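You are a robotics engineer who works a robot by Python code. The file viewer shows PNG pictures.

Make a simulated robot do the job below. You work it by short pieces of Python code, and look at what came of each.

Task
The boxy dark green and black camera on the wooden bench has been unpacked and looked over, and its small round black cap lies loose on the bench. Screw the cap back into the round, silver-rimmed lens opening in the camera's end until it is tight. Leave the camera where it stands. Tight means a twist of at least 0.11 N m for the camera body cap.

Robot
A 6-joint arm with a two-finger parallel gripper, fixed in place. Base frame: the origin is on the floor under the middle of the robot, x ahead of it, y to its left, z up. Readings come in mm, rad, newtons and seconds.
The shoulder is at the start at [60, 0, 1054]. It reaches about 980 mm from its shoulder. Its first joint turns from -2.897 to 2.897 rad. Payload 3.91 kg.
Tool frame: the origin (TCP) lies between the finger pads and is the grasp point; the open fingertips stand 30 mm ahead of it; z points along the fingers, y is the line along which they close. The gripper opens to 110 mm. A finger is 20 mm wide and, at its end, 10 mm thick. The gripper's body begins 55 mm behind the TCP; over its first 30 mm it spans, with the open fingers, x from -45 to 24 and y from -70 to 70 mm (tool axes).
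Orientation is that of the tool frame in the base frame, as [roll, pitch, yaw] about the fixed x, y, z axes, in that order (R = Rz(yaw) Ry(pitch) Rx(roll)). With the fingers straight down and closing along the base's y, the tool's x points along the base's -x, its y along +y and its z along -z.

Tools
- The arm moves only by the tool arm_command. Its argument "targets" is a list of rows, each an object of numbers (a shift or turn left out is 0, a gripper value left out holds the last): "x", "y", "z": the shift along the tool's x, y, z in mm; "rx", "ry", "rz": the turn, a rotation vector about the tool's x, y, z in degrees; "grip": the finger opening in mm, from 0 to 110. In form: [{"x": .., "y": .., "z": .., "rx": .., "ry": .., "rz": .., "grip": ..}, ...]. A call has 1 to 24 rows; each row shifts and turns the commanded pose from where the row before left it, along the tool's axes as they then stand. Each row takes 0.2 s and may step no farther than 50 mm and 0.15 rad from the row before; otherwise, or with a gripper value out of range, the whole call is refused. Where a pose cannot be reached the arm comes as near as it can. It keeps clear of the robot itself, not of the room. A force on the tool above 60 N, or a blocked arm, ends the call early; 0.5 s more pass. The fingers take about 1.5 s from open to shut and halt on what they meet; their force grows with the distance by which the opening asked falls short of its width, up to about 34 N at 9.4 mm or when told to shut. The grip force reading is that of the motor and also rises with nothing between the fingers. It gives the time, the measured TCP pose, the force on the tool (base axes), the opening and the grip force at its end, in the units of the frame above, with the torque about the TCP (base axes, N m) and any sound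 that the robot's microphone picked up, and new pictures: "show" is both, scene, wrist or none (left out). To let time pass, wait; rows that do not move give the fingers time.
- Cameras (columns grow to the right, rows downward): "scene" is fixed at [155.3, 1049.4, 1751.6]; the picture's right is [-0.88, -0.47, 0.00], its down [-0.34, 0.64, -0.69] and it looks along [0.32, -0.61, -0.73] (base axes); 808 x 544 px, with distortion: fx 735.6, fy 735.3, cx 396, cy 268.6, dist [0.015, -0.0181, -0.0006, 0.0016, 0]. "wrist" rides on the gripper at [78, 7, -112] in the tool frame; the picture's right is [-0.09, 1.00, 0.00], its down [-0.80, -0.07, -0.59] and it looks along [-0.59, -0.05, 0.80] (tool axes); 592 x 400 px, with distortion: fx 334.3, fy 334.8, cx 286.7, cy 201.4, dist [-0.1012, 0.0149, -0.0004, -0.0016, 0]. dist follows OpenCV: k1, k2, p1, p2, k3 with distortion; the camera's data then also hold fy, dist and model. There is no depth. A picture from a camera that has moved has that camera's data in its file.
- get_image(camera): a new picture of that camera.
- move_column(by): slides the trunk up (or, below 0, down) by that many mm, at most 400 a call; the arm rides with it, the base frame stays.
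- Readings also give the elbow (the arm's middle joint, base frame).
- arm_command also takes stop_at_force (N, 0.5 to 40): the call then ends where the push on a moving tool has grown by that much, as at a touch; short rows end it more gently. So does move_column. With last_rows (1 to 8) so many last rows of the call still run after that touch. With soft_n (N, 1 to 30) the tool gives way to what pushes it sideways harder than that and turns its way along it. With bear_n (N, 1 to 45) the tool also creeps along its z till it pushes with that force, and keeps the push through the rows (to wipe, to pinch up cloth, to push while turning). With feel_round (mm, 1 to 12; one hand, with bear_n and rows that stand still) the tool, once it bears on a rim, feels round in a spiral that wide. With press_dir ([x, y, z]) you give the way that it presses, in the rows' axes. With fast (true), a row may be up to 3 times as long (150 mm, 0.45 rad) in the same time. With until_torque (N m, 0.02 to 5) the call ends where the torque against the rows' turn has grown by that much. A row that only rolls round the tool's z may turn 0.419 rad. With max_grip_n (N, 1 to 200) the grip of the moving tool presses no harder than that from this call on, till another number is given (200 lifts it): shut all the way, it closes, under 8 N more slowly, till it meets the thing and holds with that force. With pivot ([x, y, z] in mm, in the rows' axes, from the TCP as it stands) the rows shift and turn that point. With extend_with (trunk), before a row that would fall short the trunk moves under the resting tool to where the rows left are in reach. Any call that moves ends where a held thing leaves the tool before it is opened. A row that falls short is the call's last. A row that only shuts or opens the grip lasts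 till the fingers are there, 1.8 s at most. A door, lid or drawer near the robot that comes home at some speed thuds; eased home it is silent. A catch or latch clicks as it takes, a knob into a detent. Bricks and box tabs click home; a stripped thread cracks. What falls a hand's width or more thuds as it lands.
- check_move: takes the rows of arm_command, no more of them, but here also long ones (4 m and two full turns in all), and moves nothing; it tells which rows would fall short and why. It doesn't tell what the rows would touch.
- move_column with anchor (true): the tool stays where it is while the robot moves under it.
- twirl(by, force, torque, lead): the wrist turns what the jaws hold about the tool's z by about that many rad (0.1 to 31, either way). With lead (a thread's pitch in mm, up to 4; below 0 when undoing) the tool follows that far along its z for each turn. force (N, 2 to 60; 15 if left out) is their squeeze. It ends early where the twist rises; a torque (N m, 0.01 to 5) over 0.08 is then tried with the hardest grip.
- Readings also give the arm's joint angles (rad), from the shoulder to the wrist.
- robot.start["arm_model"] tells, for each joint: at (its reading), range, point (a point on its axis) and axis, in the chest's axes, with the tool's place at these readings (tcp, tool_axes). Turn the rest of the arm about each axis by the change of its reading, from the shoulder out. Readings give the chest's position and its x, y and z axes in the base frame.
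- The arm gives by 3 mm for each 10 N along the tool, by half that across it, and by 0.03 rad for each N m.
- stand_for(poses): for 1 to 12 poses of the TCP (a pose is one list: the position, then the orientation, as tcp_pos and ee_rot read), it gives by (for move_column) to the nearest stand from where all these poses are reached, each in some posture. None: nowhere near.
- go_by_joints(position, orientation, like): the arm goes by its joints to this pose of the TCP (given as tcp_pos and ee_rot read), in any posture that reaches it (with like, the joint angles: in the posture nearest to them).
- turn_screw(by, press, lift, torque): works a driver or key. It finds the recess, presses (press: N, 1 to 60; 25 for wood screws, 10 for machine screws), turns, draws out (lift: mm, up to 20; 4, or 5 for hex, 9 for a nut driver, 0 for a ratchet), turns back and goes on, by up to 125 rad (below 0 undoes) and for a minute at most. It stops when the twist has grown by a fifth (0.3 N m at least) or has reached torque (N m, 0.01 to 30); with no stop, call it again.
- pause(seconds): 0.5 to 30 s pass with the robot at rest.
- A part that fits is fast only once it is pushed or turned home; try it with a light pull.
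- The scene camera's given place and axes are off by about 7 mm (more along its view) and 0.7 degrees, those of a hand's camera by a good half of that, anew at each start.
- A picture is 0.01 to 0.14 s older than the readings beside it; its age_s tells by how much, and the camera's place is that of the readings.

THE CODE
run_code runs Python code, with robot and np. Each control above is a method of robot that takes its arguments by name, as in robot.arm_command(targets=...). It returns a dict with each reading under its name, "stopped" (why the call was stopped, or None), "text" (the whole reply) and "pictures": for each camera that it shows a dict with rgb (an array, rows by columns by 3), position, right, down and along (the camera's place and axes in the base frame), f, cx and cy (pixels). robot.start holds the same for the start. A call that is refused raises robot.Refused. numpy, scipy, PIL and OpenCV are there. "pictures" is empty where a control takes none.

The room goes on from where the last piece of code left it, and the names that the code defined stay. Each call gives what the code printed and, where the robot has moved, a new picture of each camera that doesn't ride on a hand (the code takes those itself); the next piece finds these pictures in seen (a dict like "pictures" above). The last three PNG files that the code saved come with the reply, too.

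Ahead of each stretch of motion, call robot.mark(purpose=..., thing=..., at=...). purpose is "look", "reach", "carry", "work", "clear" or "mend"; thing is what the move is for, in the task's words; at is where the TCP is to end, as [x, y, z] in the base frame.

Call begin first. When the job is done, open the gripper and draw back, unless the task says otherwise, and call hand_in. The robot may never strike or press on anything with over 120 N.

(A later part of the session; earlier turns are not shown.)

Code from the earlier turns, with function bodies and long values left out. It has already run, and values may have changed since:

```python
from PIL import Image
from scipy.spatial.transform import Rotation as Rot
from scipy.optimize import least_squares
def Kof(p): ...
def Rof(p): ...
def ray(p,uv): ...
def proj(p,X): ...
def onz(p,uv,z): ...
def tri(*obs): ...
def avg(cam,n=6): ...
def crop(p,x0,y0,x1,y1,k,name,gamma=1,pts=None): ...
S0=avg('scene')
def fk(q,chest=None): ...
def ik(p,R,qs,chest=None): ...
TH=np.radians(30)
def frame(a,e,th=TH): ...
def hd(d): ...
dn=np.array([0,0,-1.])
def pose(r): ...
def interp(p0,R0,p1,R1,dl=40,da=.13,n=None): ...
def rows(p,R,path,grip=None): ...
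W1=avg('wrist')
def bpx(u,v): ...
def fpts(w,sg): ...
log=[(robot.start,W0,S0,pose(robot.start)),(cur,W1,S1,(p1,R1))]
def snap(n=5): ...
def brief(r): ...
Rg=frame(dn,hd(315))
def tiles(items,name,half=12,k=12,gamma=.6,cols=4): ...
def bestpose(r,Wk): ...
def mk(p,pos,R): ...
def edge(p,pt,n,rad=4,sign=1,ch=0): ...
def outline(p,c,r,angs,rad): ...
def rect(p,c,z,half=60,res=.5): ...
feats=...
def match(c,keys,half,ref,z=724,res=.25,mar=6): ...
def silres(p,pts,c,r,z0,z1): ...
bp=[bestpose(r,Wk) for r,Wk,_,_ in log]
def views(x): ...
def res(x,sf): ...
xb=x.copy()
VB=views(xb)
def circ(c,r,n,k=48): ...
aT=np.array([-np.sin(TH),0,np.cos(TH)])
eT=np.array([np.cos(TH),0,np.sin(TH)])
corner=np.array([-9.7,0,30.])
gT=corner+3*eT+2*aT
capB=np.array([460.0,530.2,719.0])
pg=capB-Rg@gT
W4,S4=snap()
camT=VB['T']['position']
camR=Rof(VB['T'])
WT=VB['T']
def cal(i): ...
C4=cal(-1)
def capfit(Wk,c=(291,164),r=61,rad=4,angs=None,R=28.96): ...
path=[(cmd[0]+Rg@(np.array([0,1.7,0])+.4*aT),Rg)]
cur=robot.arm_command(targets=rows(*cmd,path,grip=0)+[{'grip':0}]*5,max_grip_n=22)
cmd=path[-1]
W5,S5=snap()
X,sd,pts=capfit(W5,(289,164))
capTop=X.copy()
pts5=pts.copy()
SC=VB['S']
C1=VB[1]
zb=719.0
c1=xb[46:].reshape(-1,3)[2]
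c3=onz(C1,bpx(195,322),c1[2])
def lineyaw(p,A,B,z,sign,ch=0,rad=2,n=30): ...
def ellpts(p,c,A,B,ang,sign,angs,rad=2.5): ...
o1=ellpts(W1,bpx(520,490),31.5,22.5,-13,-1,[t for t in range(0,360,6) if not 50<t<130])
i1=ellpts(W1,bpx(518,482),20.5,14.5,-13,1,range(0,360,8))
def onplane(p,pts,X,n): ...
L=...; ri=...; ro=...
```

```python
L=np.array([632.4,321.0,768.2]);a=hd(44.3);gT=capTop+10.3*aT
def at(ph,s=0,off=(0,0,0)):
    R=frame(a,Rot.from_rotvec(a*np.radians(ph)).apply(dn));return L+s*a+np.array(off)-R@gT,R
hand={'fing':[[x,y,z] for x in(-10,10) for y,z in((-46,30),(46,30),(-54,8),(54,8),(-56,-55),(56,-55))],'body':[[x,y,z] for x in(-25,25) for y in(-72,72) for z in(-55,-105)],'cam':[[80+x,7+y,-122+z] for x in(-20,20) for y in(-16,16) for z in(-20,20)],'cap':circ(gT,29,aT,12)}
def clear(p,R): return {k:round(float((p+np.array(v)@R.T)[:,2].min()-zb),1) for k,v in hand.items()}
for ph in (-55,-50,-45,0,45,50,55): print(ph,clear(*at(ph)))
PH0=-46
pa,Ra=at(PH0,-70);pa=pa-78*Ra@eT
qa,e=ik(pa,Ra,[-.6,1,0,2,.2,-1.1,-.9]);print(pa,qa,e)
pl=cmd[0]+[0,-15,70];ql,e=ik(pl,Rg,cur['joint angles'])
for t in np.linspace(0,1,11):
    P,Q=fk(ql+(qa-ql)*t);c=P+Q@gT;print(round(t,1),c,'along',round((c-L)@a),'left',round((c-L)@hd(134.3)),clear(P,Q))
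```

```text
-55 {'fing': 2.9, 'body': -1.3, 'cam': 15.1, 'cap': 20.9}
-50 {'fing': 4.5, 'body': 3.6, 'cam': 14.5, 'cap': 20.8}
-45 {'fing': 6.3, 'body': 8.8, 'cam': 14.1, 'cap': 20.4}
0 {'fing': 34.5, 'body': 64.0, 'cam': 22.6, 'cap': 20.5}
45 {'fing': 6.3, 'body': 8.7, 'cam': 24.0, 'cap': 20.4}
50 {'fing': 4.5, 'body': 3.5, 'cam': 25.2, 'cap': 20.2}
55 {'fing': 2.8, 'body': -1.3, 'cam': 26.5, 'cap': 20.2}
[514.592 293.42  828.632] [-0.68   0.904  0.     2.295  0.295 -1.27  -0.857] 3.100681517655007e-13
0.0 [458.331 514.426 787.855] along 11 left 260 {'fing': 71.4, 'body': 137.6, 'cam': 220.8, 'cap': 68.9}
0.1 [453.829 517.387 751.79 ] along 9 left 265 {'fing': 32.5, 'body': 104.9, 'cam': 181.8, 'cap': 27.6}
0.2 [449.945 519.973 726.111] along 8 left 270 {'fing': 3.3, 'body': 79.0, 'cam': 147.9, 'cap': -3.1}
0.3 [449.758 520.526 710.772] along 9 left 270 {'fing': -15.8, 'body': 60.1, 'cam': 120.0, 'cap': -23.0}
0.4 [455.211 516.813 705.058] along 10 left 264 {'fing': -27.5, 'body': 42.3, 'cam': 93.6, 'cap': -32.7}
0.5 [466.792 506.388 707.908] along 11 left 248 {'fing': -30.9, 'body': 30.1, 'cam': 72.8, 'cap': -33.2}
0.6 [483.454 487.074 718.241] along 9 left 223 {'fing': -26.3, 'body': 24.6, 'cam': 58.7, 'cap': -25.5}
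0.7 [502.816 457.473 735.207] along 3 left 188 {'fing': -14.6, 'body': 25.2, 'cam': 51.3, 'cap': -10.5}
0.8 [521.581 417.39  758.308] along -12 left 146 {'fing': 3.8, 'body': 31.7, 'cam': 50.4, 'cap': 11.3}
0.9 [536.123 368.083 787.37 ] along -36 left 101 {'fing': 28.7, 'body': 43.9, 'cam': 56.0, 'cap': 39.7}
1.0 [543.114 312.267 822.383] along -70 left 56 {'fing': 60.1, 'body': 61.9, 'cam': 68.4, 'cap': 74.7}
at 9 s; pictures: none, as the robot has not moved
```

```python
for uv in [(463.3,154.5),(115.3,182),(423,125),(520,227)]:
    o,d=ray(WT,uv);print(o+d*(9.7-o[0])/d[0])
PH0=-44
pa,Ra=at(PH0,-70);pa=pa-78*Ra@eT
qa,e=ik(pa,Ra,qa);qg=np.array(cur['joint angles'])
def mid(t,c):
    q=qg+(qa-qg)*t
    def f(x):
        q[[0,1,3]]=x;P,Q=fk(q);return P+Q@gT-c
    s=least_squares(f,q[[0,1,3]].copy());f(s.x);return q
qm=mid(.31,np.array([480,465,840.]));pm,Rm=fk(qm);u_,_,vt=np.linalg.svd(Rm);Rm=u_@vt;print(qm)
for t in np.linspace(0,1,11):
    P,Q=fk(qm+(qa-qm)*t);c=P+Q@gT;allp=np.vstack([P+np.array(v)@Q.T for v in hand.values()])
    lo=np.c_[(allp-L)@a,(allp-L)@hd(134.3),allp[:,2]];dcam=np.linalg.norm(lo-np.clip(lo,[0,-53,719],[190,53,840]),axis=1).min()
    print(round(t,1),c,'to camera',round(dcam),clear(P,Q))
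c0=cmd[0]+Rg@gT;cm=pm+Rm@gT;rv=Rot.from_matrix(Rg.T@Rm).as_rotvec();print(np.linalg.norm(rv))
path1=[];q=qg
for h,s in zip([.07,.22,.42,.62,.78,.9,.97,1],[0,.03,.14,.3,.48,.66,.84,1]):
    R=Rg@Rot.from_rotvec(rv*s).as_matrix();c=c0+(cm-c0)*[s,s,h];path1.append((c-R@gT,R));q,e=ik(*path1[-1],q);print(q,clear(*path1[-1]))
print(robot.check_move(targets=rows(*cmd,path1))['text'])
```

```text
[ 9.7   69.335  0.773]
[  9.7   -69.049   0.727]
[ 9.7   62.988 29.344]
[  9.7    68.123 -41.746]
[-0.864  0.709  0.     1.768 -0.311  0.353 -0.898]
0.0 [480. 465. 840.] to camera 127 {'fing': 108.4, 'body': 179.4, 'cam': 238.1, 'cap': 103.7}
0.1 [481.2   468.261 823.74 ] to camera 124 {'fing': 88.3, 'body': 154.6, 'cam': 206.8, 'cap': 85.0}
0.2 [484.783 468.078 811.396] to camera 115 {'fing': 72.2, 'body': 133.1, 'cam': 178.7, 'cap': 70.6}
0.3 [490.691 463.902 802.623] to camera 100 {'fing': 60.0, 'body': 114.8, 'cam': 153.9, 'cap': 60.0}
0.4 [498.58  455.285 797.107] to camera 85 {'fing': 51.2, 'body': 99.6, 'cam': 132.3, 'cap': 52.9}
0.5 [507.849 441.942 794.594] to camera 71 {'fing': 45.6, 'body': 87.2, 'cam': 114.0, 'cap': 49.2}
0.6 [517.705 423.798 794.921] to camera 53 {'fing': 43.1, 'body': 77.6, 'cam': 98.8, 'cap': 48.5}
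0.7 [527.229 401.032 798.019] to camera 35 {'fing': 43.6, 'body': 70.6, 'cam': 86.8, 'cap': 50.9}
0.8 [535.458 374.099 803.902] to camera 31 {'fing': 47.0, 'body': 66.3, 'cam': 78.0, 'cap': 56.3}
0.9 [541.471 343.725 812.637] to camera 46 {'fing': 53.3, 'body': 64.7, 'cam': 72.4, 'cap': 64.8}
1.0 [544.459 310.89  824.309] to camera 70 {'fing': 62.8, 'body': 66.0, 'cam': 70.2, 'cap': 76.5}
0.6768847813352786
[-1.088  1.214  0.     1.093 -0.572  1.08  -0.93 ] {'fing': 10.0, 'body': 76.1, 'cam': 159.3, 'cap': 7.4}
[-1.083  1.166  0.     1.135 -0.564  1.068 -0.93 ] {'fing': 27.8, 'body': 94.4, 'cam': 177.4, 'cap': 25.2}
[-1.061  1.077  0.     1.238 -0.544  0.994 -0.909] {'fing': 50.3, 'body': 118.5, 'cam': 200.7, 'cap': 47.6}
[-1.029  0.975  0.     1.362 -0.516  0.883 -0.883] {'fing': 72.0, 'body': 142.1, 'cam': 222.1, 'cap': 69.0}
[-0.99   0.883  0.     1.482 -0.481  0.754 -0.861] {'fing': 88.7, 'body': 160.2, 'cam': 236.6, 'cap': 85.4}
[-0.949  0.806  0.     1.589 -0.439  0.622 -0.853] {'fing': 100.8, 'body': 173.1, 'cam': 244.4, 'cap': 96.9}
[-0.905  0.748  0.     1.687 -0.385  0.482 -0.86 ] {'fing': 107.1, 'body': 179.3, 'cam': 244.4, 'cap': 102.5}
[-0.864  0.709  0.     1.768 -0.311  0.353 -0.898] {'fing': 108.4, 'body': 179.4, 'cam': 238.1, 'cap': 103.7}
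every row is in reach
at 9 s; pictures: scene
```

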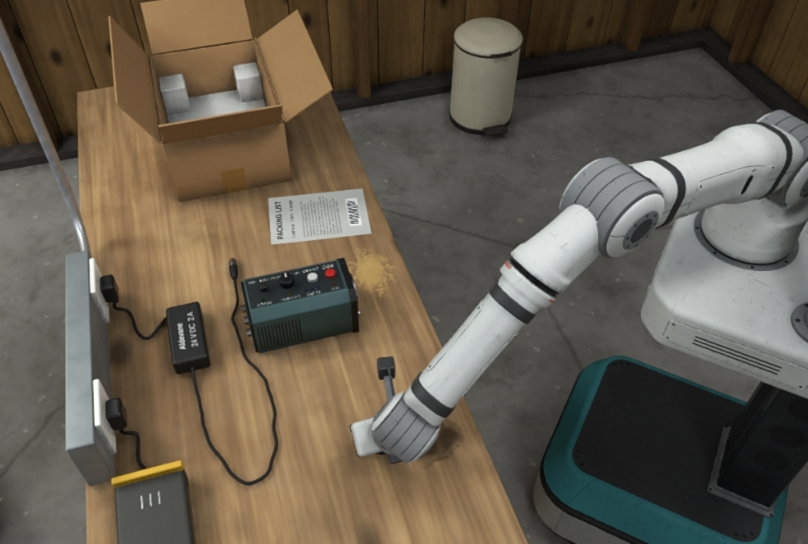

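```python
hand['fing']=[[x,y,z] for x in(-10,10) for y,z in((-43,30),(43,30),(-49,3),(49,3),(-50,-55),(50,-55))]
qm=mid(.31,np.array([455,425,850.]));pm,Rm=fk(qm);u_,_,vt=np.linalg.svd(Rm);Rm=u_@vt
mn=[]
for t in np.linspace(0,1,21):
    P,Q=fk(qm+(qa-qm)*t);allp=np.vstack([P+np.array(v)@Q.T for v in hand.values()])
    lo=np.c_[(allp-L)@a,(allp-L)@hd(134.3),allp[:,2]];mn.append([np.linalg.norm(lo-np.clip(lo,[0,-53,719],[190,53,840]),axis=1).min(),allp[:,2].min()-zb,P[2]])
print(np.min(mn,0))
cm=pm+Rm@gT;rv=Rot.from_matrix(Rg.T@Rm).as_rotvec();path1=[]
for h,s in zip([.07,.22,.42,.62,.78,.9,.97,1],[0,.03,.14,.3,.48,.66,.84,1]):
    R=Rg@Rot.from_rotvec(rv*s).as_matrix();c=c0+(cm-c0)*[s,s,h];path1.append((c-R@gT,R))
robot.mark(purpose='carry',thing='cap',at=list(at(PH0)[0]))
cur=robot.arm_command(targets=rows(*cmd,path1));cmd=path1[-1];brief(cur);W6,S6=snap()
X,sd,pts=capfit(W6,(289,164));print(X,sd,np.abs(pts-pts5).mean())
crop(W6,0,0,592,400,2,'a.png',.7,[pts5])
```

```text
[ 39.132  50.274 818.051]
t 11.4 p [448.9, 412.0, 882.0] rot [-2.835, 0.006, -1.11] F [-0.2, 0.4, -0.9] T [0.0, 0.03, 0.0] w 56.1 20.1 q [-0.855, 0.62, 0.0, 1.906, -0.333, 0.349, -0.876] stop None
[-4.1   -0.009 25.016] 0.26578434738626155 0.13403330788540171
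at 11 s; pictures: scene, a.png
```

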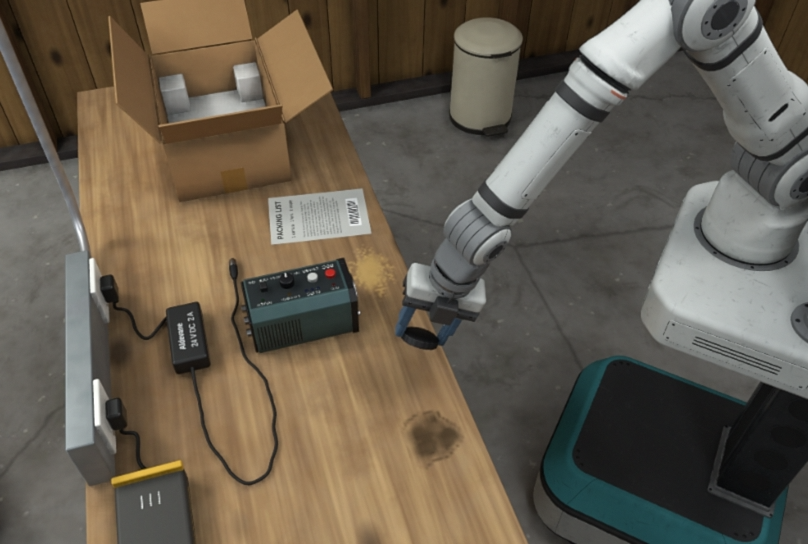

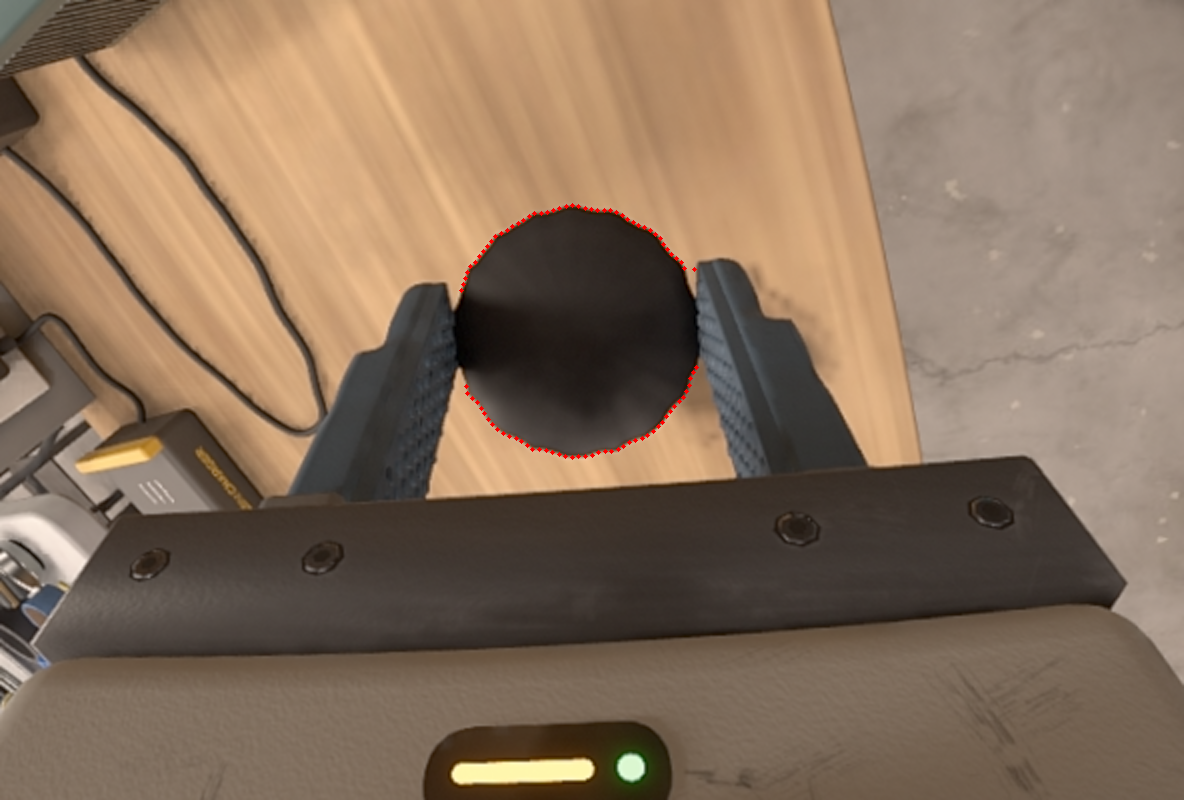

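```python
cur=robot.go_by_joints(position=list(map(float,pa)),orientation=list(map(float,Rot.from_matrix(Ra).as_euler('xyz'))),like=list(map(float,qa)));cmd=(pa,Ra);print(cur['text']);W7,S7=snap()
C7=cal(-1);P,Q=bestpose(cur,W7);print(P-pa,np.degrees(Rot.from_matrix(Q@Ra.T).as_rotvec()))
crop(W7,0,0,592,400,2,'a.png',.7,[pts5,proj(C7,circ(L,34.7,a)),proj(C7,circ(L,23.1,a))])
crop(S7,320,220,500,360,6,'b.png',.6,[proj(SC,circ(P+Q@gT,29,Q@aT,24))])
```

```text
Traceback (most recent call last):
  File "code19", line 2, in <module>
    cur=robot.go_by_joints(position=list(map(float,pa)),orientation=list(map(float,Rot.from_matrix(Ra).as_euler('xyz'))),like=list(map(float,qa)));cmd=(pa,Ra);print(cur['text']);W7,S7=snap()
Refused: it found no way there; nothing moved
at 11 s; pictures: scene
```

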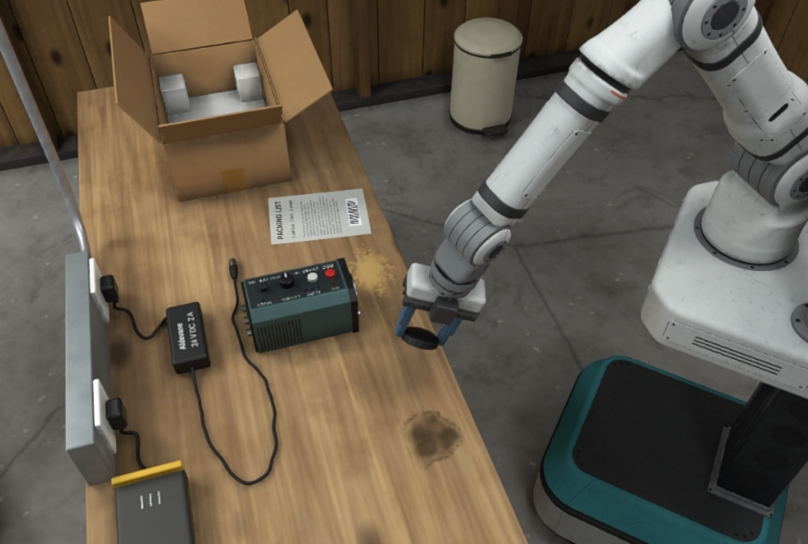

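```python
def orth(M):
    u_,_,vt=np.linalg.svd(M);return u_@vt
def jpath(qA,qB,n): return [(P,orth(Q)) for P,Q in (fk(qA+(qB-qA)*k/n) for k in range(1,n+1))]
path2=jpath(qm,qa,13)
print(robot.check_move(targets=rows(*cmd,path2))['text'])
print(robot.check_move(targets=rows(*cmd,path2+[at(PH0,-15),at(PH0),at(-22),at(0),at(22),at(45)]))['text'])
print(robot.check_move(targets=rows(*cmd,[(pa,Ra)]))['text'])
pl_=lambda P,R:[*map(float,P),*map(float,Rot.from_matrix(R).as_euler('xyz'))]
print(robot.stand_for(poses=[pl_(pa,Ra),pl_(*at(PH0)),pl_(*at(0)),pl_(*at(45))])['text'])
print(pa-205*Ra[:,2])
```

```text
every row is in reach
every row is in reach
would fall short: row 1 (row 1: joint 4 at its end (1 is at the shoulder); short by 45.0 mm and 0.349 rad; another posture of the arm reaches the last pose; with extend_with the robot looks for a place from which the rows are in reach)
by: 0.0
[339.303 218.849 904.51 ]
at 11 s; pictures: scene
```

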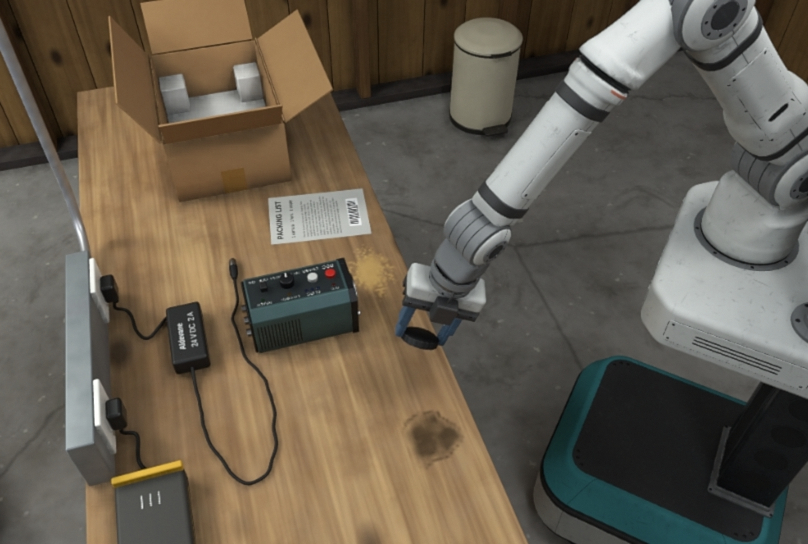

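```python
ca=pa+Ra@gT;path2=[]
for k in range(1,14):
    t=k/13;q=qm+(qa-qm)*t;c=cm+(ca-cm)*t+np.array([0,0,-15])*4*t*(1-t)
    def f(x):
        q[[0,1,3]]=x;P,Q=fk(q);return P+Q@gT-c
    s=least_squares(f,q[[0,1,3]].copy());f(s.x);P,Q=fk(q);path2.append((P,orth(Q)))
path2[-1]=(pa,Ra);T=rows(*cmd,path2)
ck=robot.check_move(targets=T)['text'];print(ck,max(np.linalg.norm([r['rx'],r['ry'],r['rz']]) for r in T))
assert ck.startswith('every')
cur=robot.arm_command(targets=T);cmd=(pa,Ra);print(cur['text']);W7,S7=snap()
C7=cal(-1);P,Q=bestpose(cur,W7);print(P-pa,np.degrees(Rot.from_matrix(Q@Ra.T).as_rotvec()))
crop(W7,0,0,592,400,2,'a.png',.7,[pts5,proj(C7,circ(L,34.7,a)),proj(C7,circ(L,23.1,a))])
crop(S7,320,220,500,360,6,'b.png',.6,[proj(SC,circ(P+Q@gT,29,Q@aT,24))])
```

```text
every row is in reach 6.075096377958494
time: 14.5
tcp_pos: [515.0, 292.3, 832.4]
ee_rot: [-2.046, 0.671, -1.491]
wrist_force: [-0.8, -0.3, 0.5]
wrist_torque: [0.02, 0.0, 0.01]
width: 56.1
gripper_force: 19.1
joint angles: [-0.667, 0.885, 0.0, 2.304, 0.272, -1.25, -0.827]
elbow: [318.9, 205.6, 1278.8]
joints allow a turn about the tool's z of: [3.84, -2.094]
trunk travel left (down, up): [-479.0, 131.0]
chest position: [0.4, -0.7, 1053.4]
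chest axes: [[1.0, 0.0001, 0.0], [-0.0001, 1.0, 0.0], [0.0, 0.0, 1.0]]
[-1.086 -0.272  1.57 ] [-0.028 -0.075 -0.088]
at 14 s; pictures: scene, a.png, b.png
```

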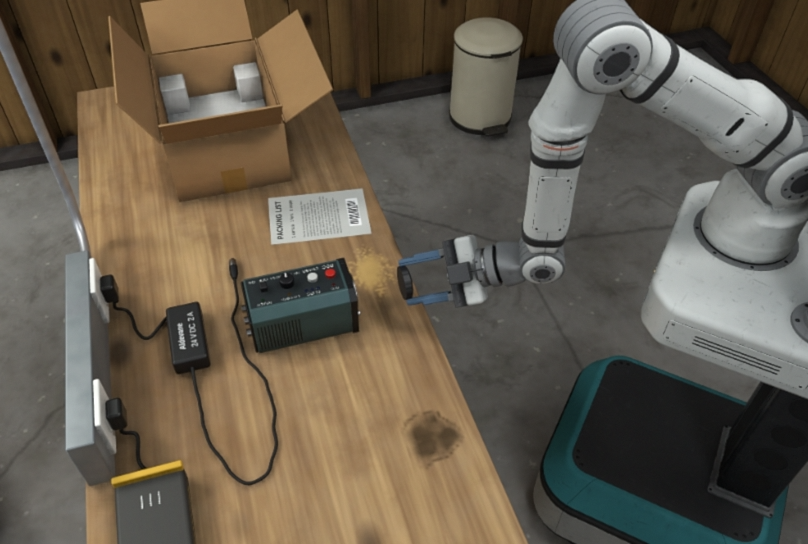

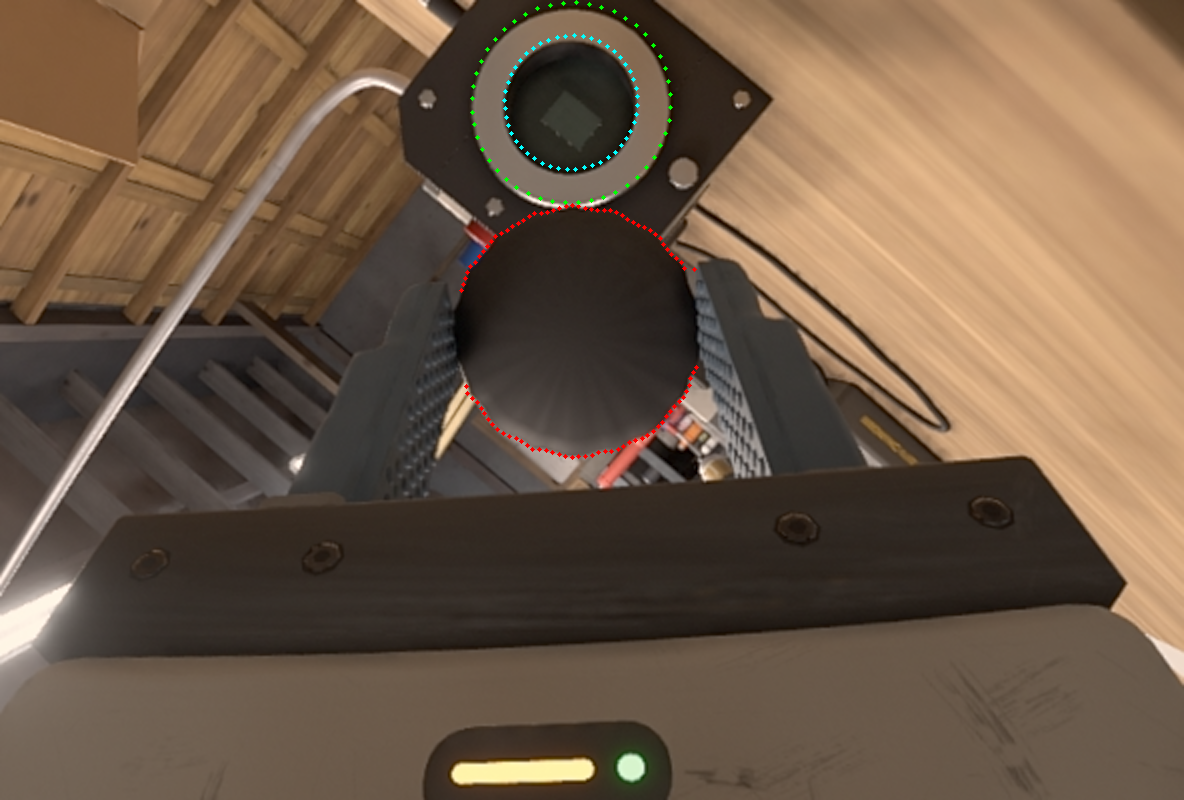

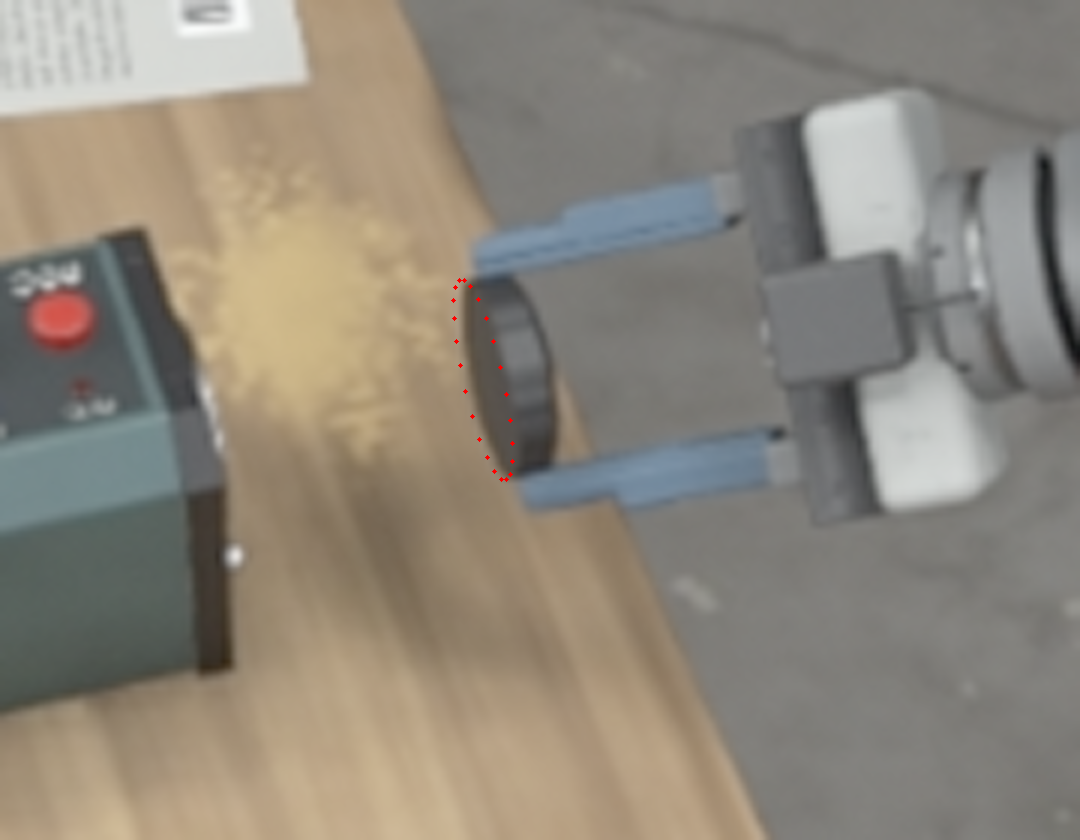

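```python
def ringpts(Wk,Ck,X,n,r,sign,rad=4,k=90,thr=6):
    P=proj(Ck,circ(X,r,n,k));N=proj(Ck,circ(X,r+1,n,k))-P;out=[]
    for p_,n_ in zip(P,N):
        e,d=edge(Wk,p_,n_,rad,sign)
        if d>thr and e[1]>1.5: out.append(e)
    return np.array(out)
L7=L-1.8*Q@eT
i7=ringpts(W7,C7,L7,a,23.1,1,2.5);o7=ringpts(W7,C7,L7,a,34.7,-1,2.5);o7=o7[o7[:,1]<85];print(len(i7),len(o7))
def f(y):
    X=y[:3];return np.concatenate([np.linalg.norm(onplane(C,p_,X,a)-X,axis=1)-r for C,p_,r in((C1,o1,y[3]),(C1,i1,y[4]),(C7,o7,y[3]),(C7,i7,y[4]))])
s=least_squares(f,[*L,34.7,23],loss='soft_l1',f_scale=.4);print(s.x,s.fun.std(),(s.x[:3]-L)@a)
for d in(-2,0,2):
    def f(y):
        X=y[:3];return np.r_[np.concatenate([np.linalg.norm(onplane(C,p_,X,a)-X,axis=1)-r for C,p_,r in((C7,o7,y[3]),(C7,i7,y[4]))]),10*((X-L)@a-d)]
    s2=least_squares(f,[*L,34.7,23]);print(d,s2.x,s2.fun.std())
print(tri((C7,(386.3,48.8)),*[(VB[k],uv) for k,uv in feats['cc1'].items()]))
crop(W7,190,0,400,140,6,'a.png',.6,[i7,o7,proj(C7,c1)])
crop(S7,385,245,450,315,14,'b.png',.45)
```

```text
90 64
[629.989 320.312 770.256  33.942  22.973] 0.4788696126859996 -2.2055399918766248
-2 [629.99  320.606 770.223  33.839  22.99 ] 0.1281679952678461
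0 [631.762 321.653 769.8    34.126  23.185] 0.12925504960279216
2 [633.535 322.701 769.378  34.413  23.38 ] 0.13034210393774306
(array([599.057, 362.555, 719.357]), [0.9622270745673553, 0.6356658645450406, 0.5605474399098149, 0.43692427728154415, 0.2724205351755894])
at 14 s; pictures: a.png, b.png
```

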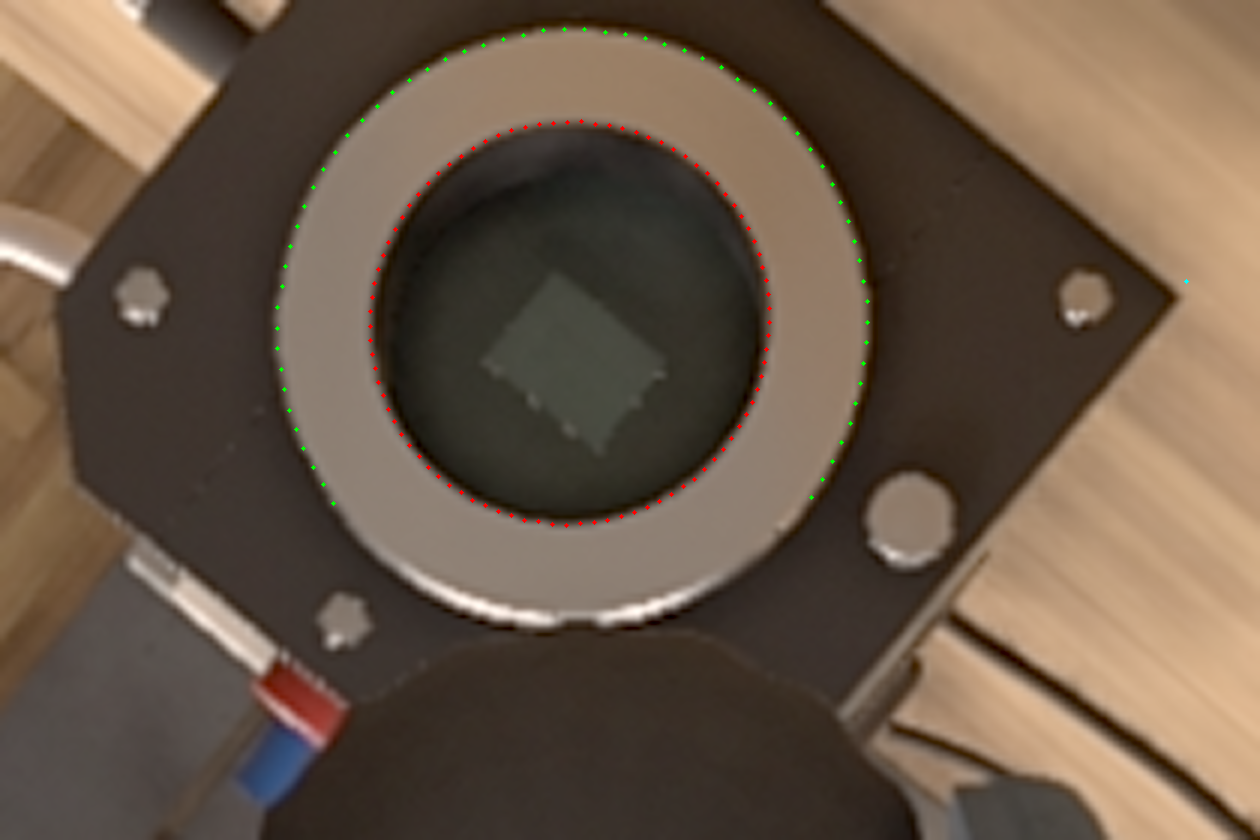

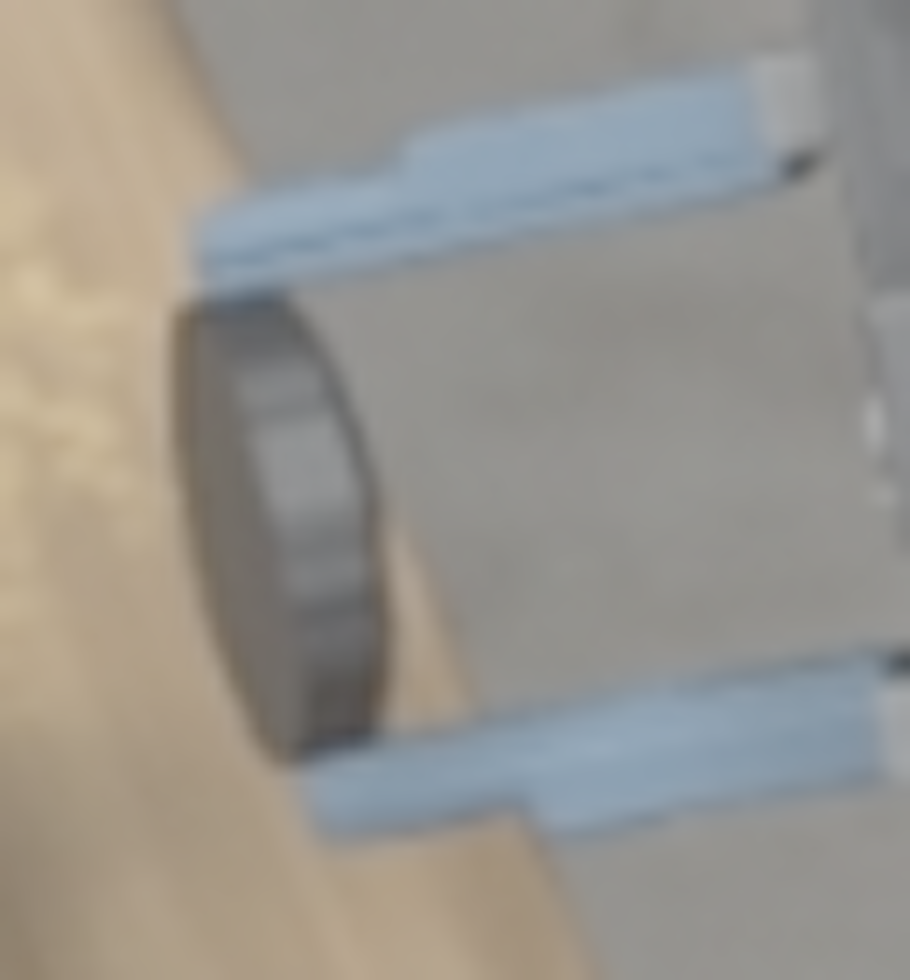

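```python
L=np.array([631.0,321.2,769.5]);capTop=np.array([-4.0,0,24.8]);gT=capTop+10.2*aT
pb,Rb=at(PH0,-9)
path=[(cmd[0]+(pb-cmd[0])*t,Rb) for t in (.15,.4,.65,.85,.96,1)]
cur=robot.arm_command(targets=rows(*cmd,path));cmd=path[-1];brief(cur);W8,S8=snap()
def align(Wk,s0,name='a.png',R0=34.0):
    # ring outer edge and cap outline, both in the tool frame
    X=gT-s0*aT
    for rad in (5,2):
        o=ringpts(Wk,WT,X,aT,R0,-1,rad,120,5)
        ang=np.degrees(np.arctan2(o[:,1]-165,o[:,0]-289));o=o[((ang+5)%180>32)&((ang+5)%180<148)]
        s=least_squares(lambda X:np.linalg.norm(onplane(WT,o,X,aT)-X,axis=1)-R0,X,loss='cauchy',f_scale=.3);X=s.x
    d=X-gT;print('ring-cap  a %.2f e %.2f y %.2f  n %d med %.2f'%(d@aT,d@eT,d[1],len(o),np.median(np.abs(s.fun))))
    crop(Wk,160,30,420,260,4,name,.6,[o,pts5[::3]]);return X
X=align(W8,-9);P,Q=bestpose(cur,W8);print(P+Q@X,P-cmd[0],np.degrees(Rot.from_matrix(Q@cmd[1].T).as_rotvec()))
crop(S8,310,240,450,360,8,'b.png',.6)
```

```text
t 17.2 p [595.3, 294.6, 779.1] rot [-2.053, 0.669, -1.495] F [0.6, -0.6, -0.4] T [0.02, -0.03, 0.0] w 4.2 0.2 q [-0.553, 1.047, 0.0, 2.046, 0.164, -1.15, -0.85] stop stopped in row 6: the held thing left the tool; the commanded pose is now the measured one
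ring-cap  a 11.34 e 3.10 y -1.58  n 48 med 0.06
[634.098 318.841 770.631] [-0.831 -1.632  2.534] [-0.206  0.267  0.025]
at 17 s; pictures: scene, a.png, b.png
```

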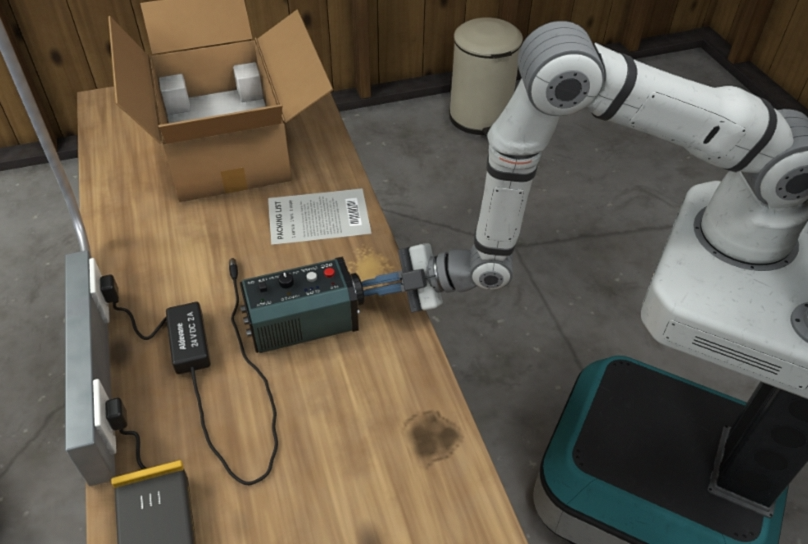

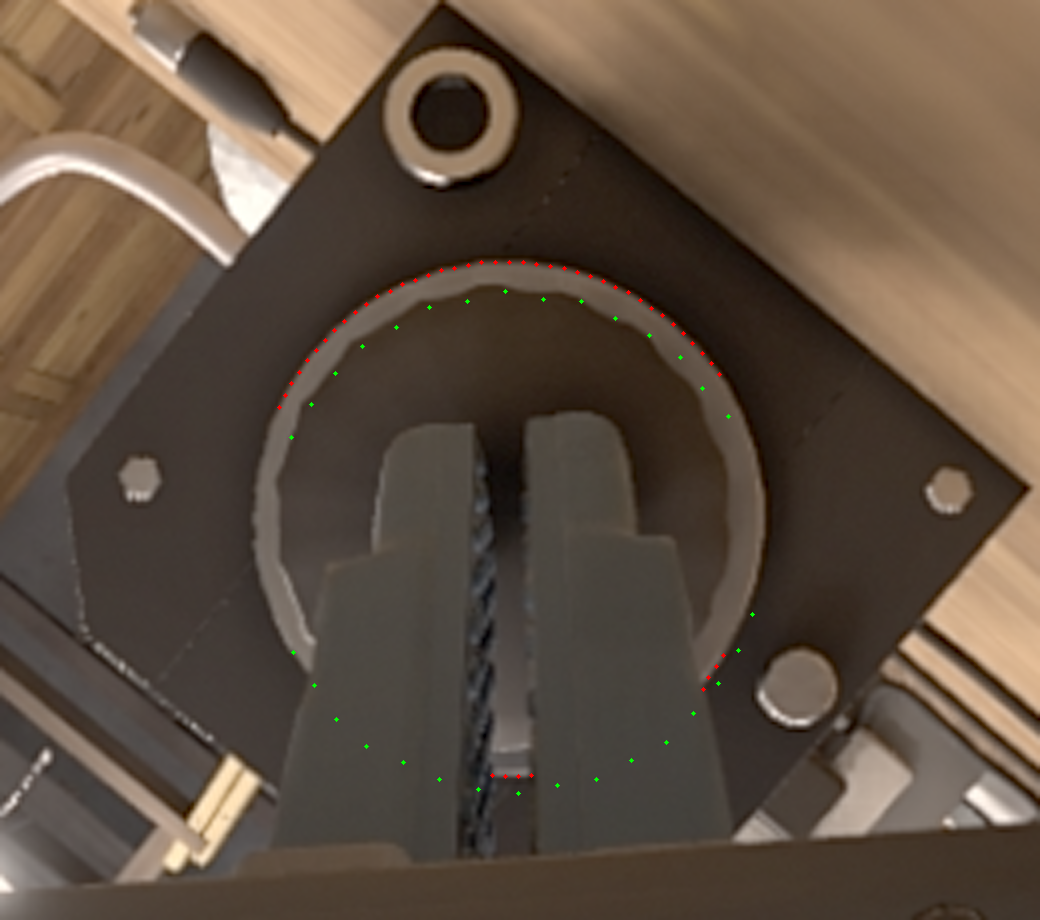

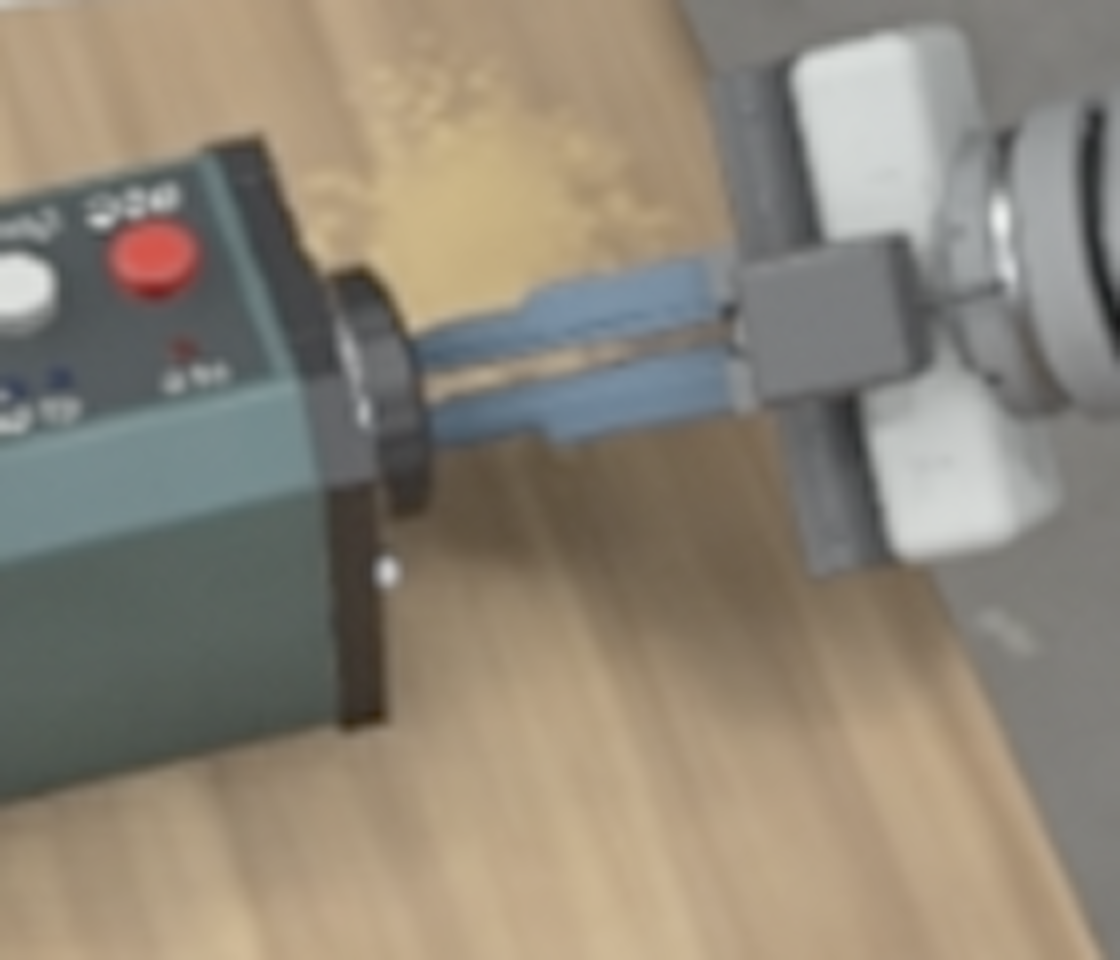

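```python
print(cur['text'])
r_=robot.get_image(camera='wrist');print(r_['text'])
def capseat(Wk,Xr,keep,h=11.5):
    X=Xr-h*aT
    for rad in (3,2):
        o=ringpts(Wk,WT,X,aT,28.96,1,rad,180,3);ang=np.degrees(np.arctan2(o[:,1]-163,o[:,0]-289))%360;o=o[keep(ang)]
        s=least_squares(lambda X:np.linalg.norm(onplane(WT,o,X,aT)-X,axis=1)-28.96,X,loss='soft_l1',f_scale=.5);X=s.x
    d=X-Xr;print('cap top - ring: a %.2f e %.2f y %.2f n %d; cap top - finger corner a %.2f'%(d@aT,d@eT,d[1],len(o),(X-corner)@aT));return X,o
Xr=X.copy();Xc,o=capseat(W8,Xr,lambda t:(t>155)|(t<20)|((t>87)&(t<94)))
crop(W8,200,80,380,240,6,'a.png',.55,[o])
for Sx in (S0,S8):
    Cs=dict(SC);Cs['f32']=Sx['f32']
    print(lineyaw(Cs,(247,278),(334,259.5),830,-1,rad=3),lineyaw(Cs,(255,322.5),(346,302),810,-1,ch=2,rad=3))
C8=cal(-1)
Image.fromarray(np.clip(128+3*(S8['f32']-S0['f32'])[240:370,220:380],0,255).astype(np.uint8)).resize((960,780),Image.BICUBIC).save('b.png')
Ln=P+Q@Xr
con=tri((C8,(160+452/4-.4,30+111/4-.4)),(mk(C1,C1['position']+Ln-L,Rof(C1)),bpx(260,345)));print(con,(con[0]-Ln)@a,np.linalg.norm(np.cross(con[0]-Ln,a)))
but=tri((C8,(160+797/4-.4,30+685/4-.4)),(mk(C1,C1['position']+Ln-L,Rof(C1)),bpx(832,395)));print(but,(but[0]-Ln)@a,np.linalg.norm(np.cross(but[0]-Ln,a)))
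```

```text
time: 17.2
tcp_pos: [595.3, 294.6, 779.1]
ee_rot: [-2.053, 0.669, -1.495]
wrist_force: [0.6, -0.6, -0.4]
wrist_torque: [0.02, -0.03, 0.0]
width: 4.2
gripper_force: 0.2
joint angles: [-0.553, 1.047, 0.0, 2.046, 0.164, -1.15, -0.85]
elbow: [371.6, 189.5, 1219.9]
joints allow a turn about the tool's z of: [3.84, -2.094]
trunk travel left (down, up): [-479.0, 131.0]
chest position: [0.5, -0.6, 1053.5]
chest axes: [[1.0, 0.0001, -0.0001], [-0.0001, 1.0, -0.0001], [0.0001, 0.0001, 1.0]]
stopped in row 6: the held thing left the tool; the commanded pose is now the measured one
taken
cap top - ring: a -6.89 e 0.68 y -0.07 n 120; cap top - finger corner a 7.30
(np.float64(44.16391675889406), np.float64(0.3259856812069034), array([722.116, 372.787])) (np.float64(44.29252961216622), np.float64(0.09413687670658935), array([665.414, 432.819]))
(np.float64(45.192399481905), np.float64(0.3302994477787143), array([723.1  , 371.667])) (np.float64(45.27602623707733), np.float64(0.11607138815195037), array([666.388, 431.727]))
(array([662.424, 290.411, 733.509]), [0.5478525278771093, 0.5478525278771411]) 0.4172922768879825 54.66689517128188
(array([604.048, 350.876, 762.367]), [0.02599092254307037, 0.025990922543187047]) 0.8673438207887495 44.68588220189585
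at 17 s; pictures: a.png, b.png
```

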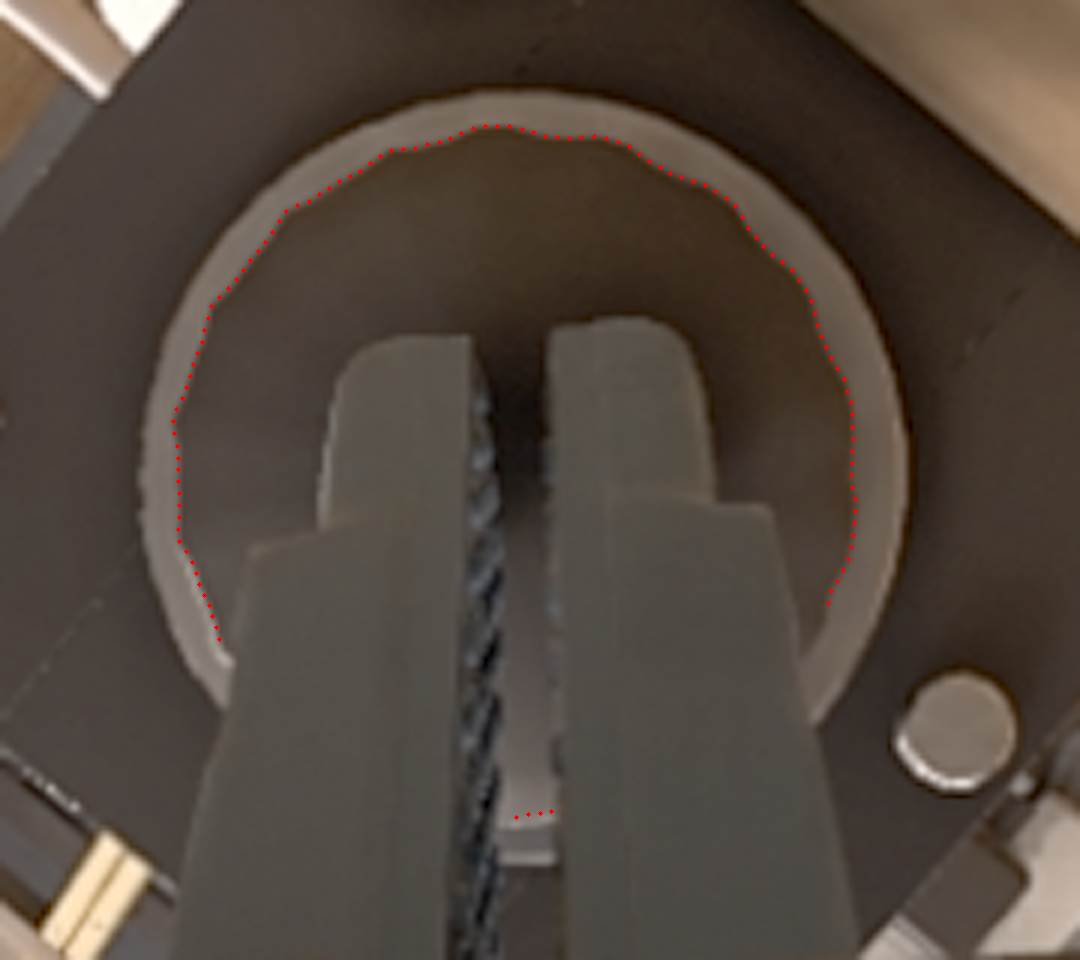

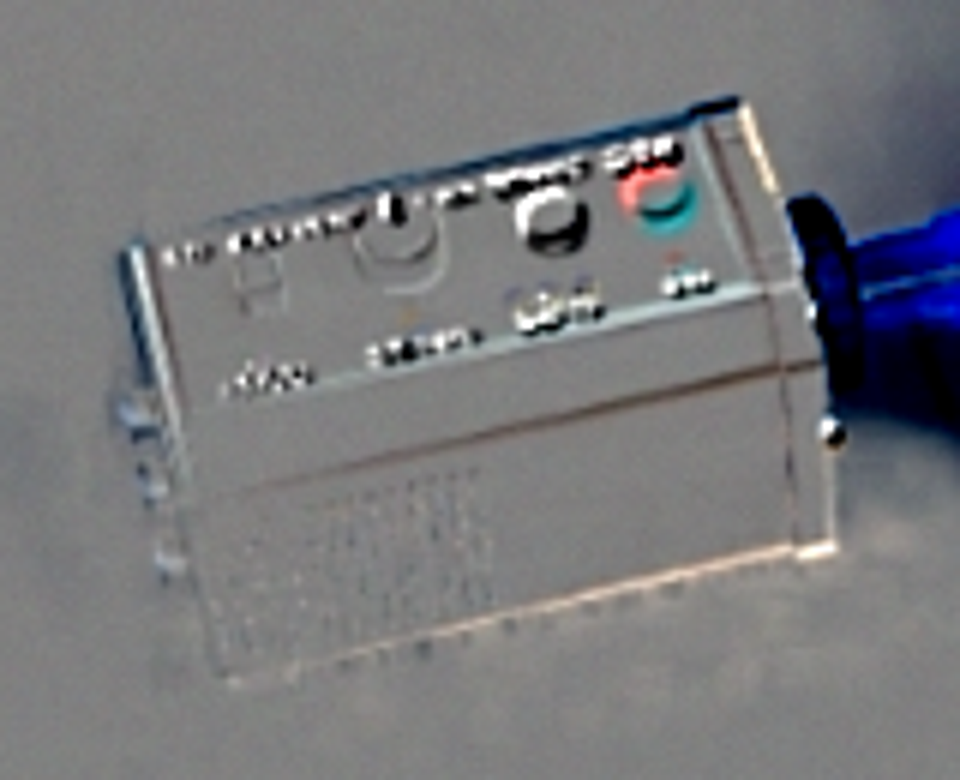

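```python
a=hd(45.3);P,Q=bestpose(cur,W8);cmd=(P,Q)
Xt=Xr+aT*((Xc-Xr)@aT)            # cap's outer face, on the ring's axis
L=P+Q@Xt+10.2*a;print(L)
pb,Rb=at(PH0,-0.3)
robot.mark(purpose='mend',thing='cap',at=list(pb))
cur=robot.arm_command(targets=[{'grip':68}]);brief(cur)
assert cur['width']>65
path=interp(*cmd,pb,Rb,n=4)
cur=robot.arm_command(targets=rows(*cmd,path),stop_at_force=2.5);cmd=path[-1];brief(cur);W9,S9=snap()
Xr=align(W9,0,R0=34.6);keep=lambda t:((t+5)%180>25)&((t+5)%180<150)
Xc,o=capseat(W9,Xr,keep,10);P,Q=bestpose(cur,W9);print(P+Q@Xr,P-cmd[0],np.degrees(Rot.from_matrix(Q@cmd[1].T).as_rotvec()),clear(P,Q))
crop(S9,310,240,450,360,8,'b.png',.6)
```

```text
[636.341 321.274 770.671]
t 18.4 p [595.2, 294.8, 779.1] rot [-2.054, 0.669, -1.488] F [-0.5, 0.1, -0.5] T [-0.01, 0.0, -0.01] w 68.0 0.0 q [-0.552, 1.049, 0.0, 2.046, 0.155, -1.152, -0.85] stop None
t 19.9 p [606.5, 302.4, 776.0] rot [-2.046, 0.672, -1.472] F [0.3, -0.1, -0.1] T [0.02, 0.0, 0.0] w 68.0 0.1 q [-0.546, 1.063, 0.0, 2.0, 0.145, -1.127, -0.853] stop None
ring-cap  a -0.03 e 0.37 y -0.43  n 77 med 0.07
cap top - ring: a -9.70 e 0.55 y 0.16 n 100; cap top - finger corner a -6.88
[635.988 320.512 769.49 ] [-0.567 -0.09  -1.278] [-0.016 -0.142 -0.07 ] {'fing': 9.9, 'body': 10.8, 'cam': 15.0, 'cap': 21.6}
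at 20 s; pictures: scene, a.png, b.png
```

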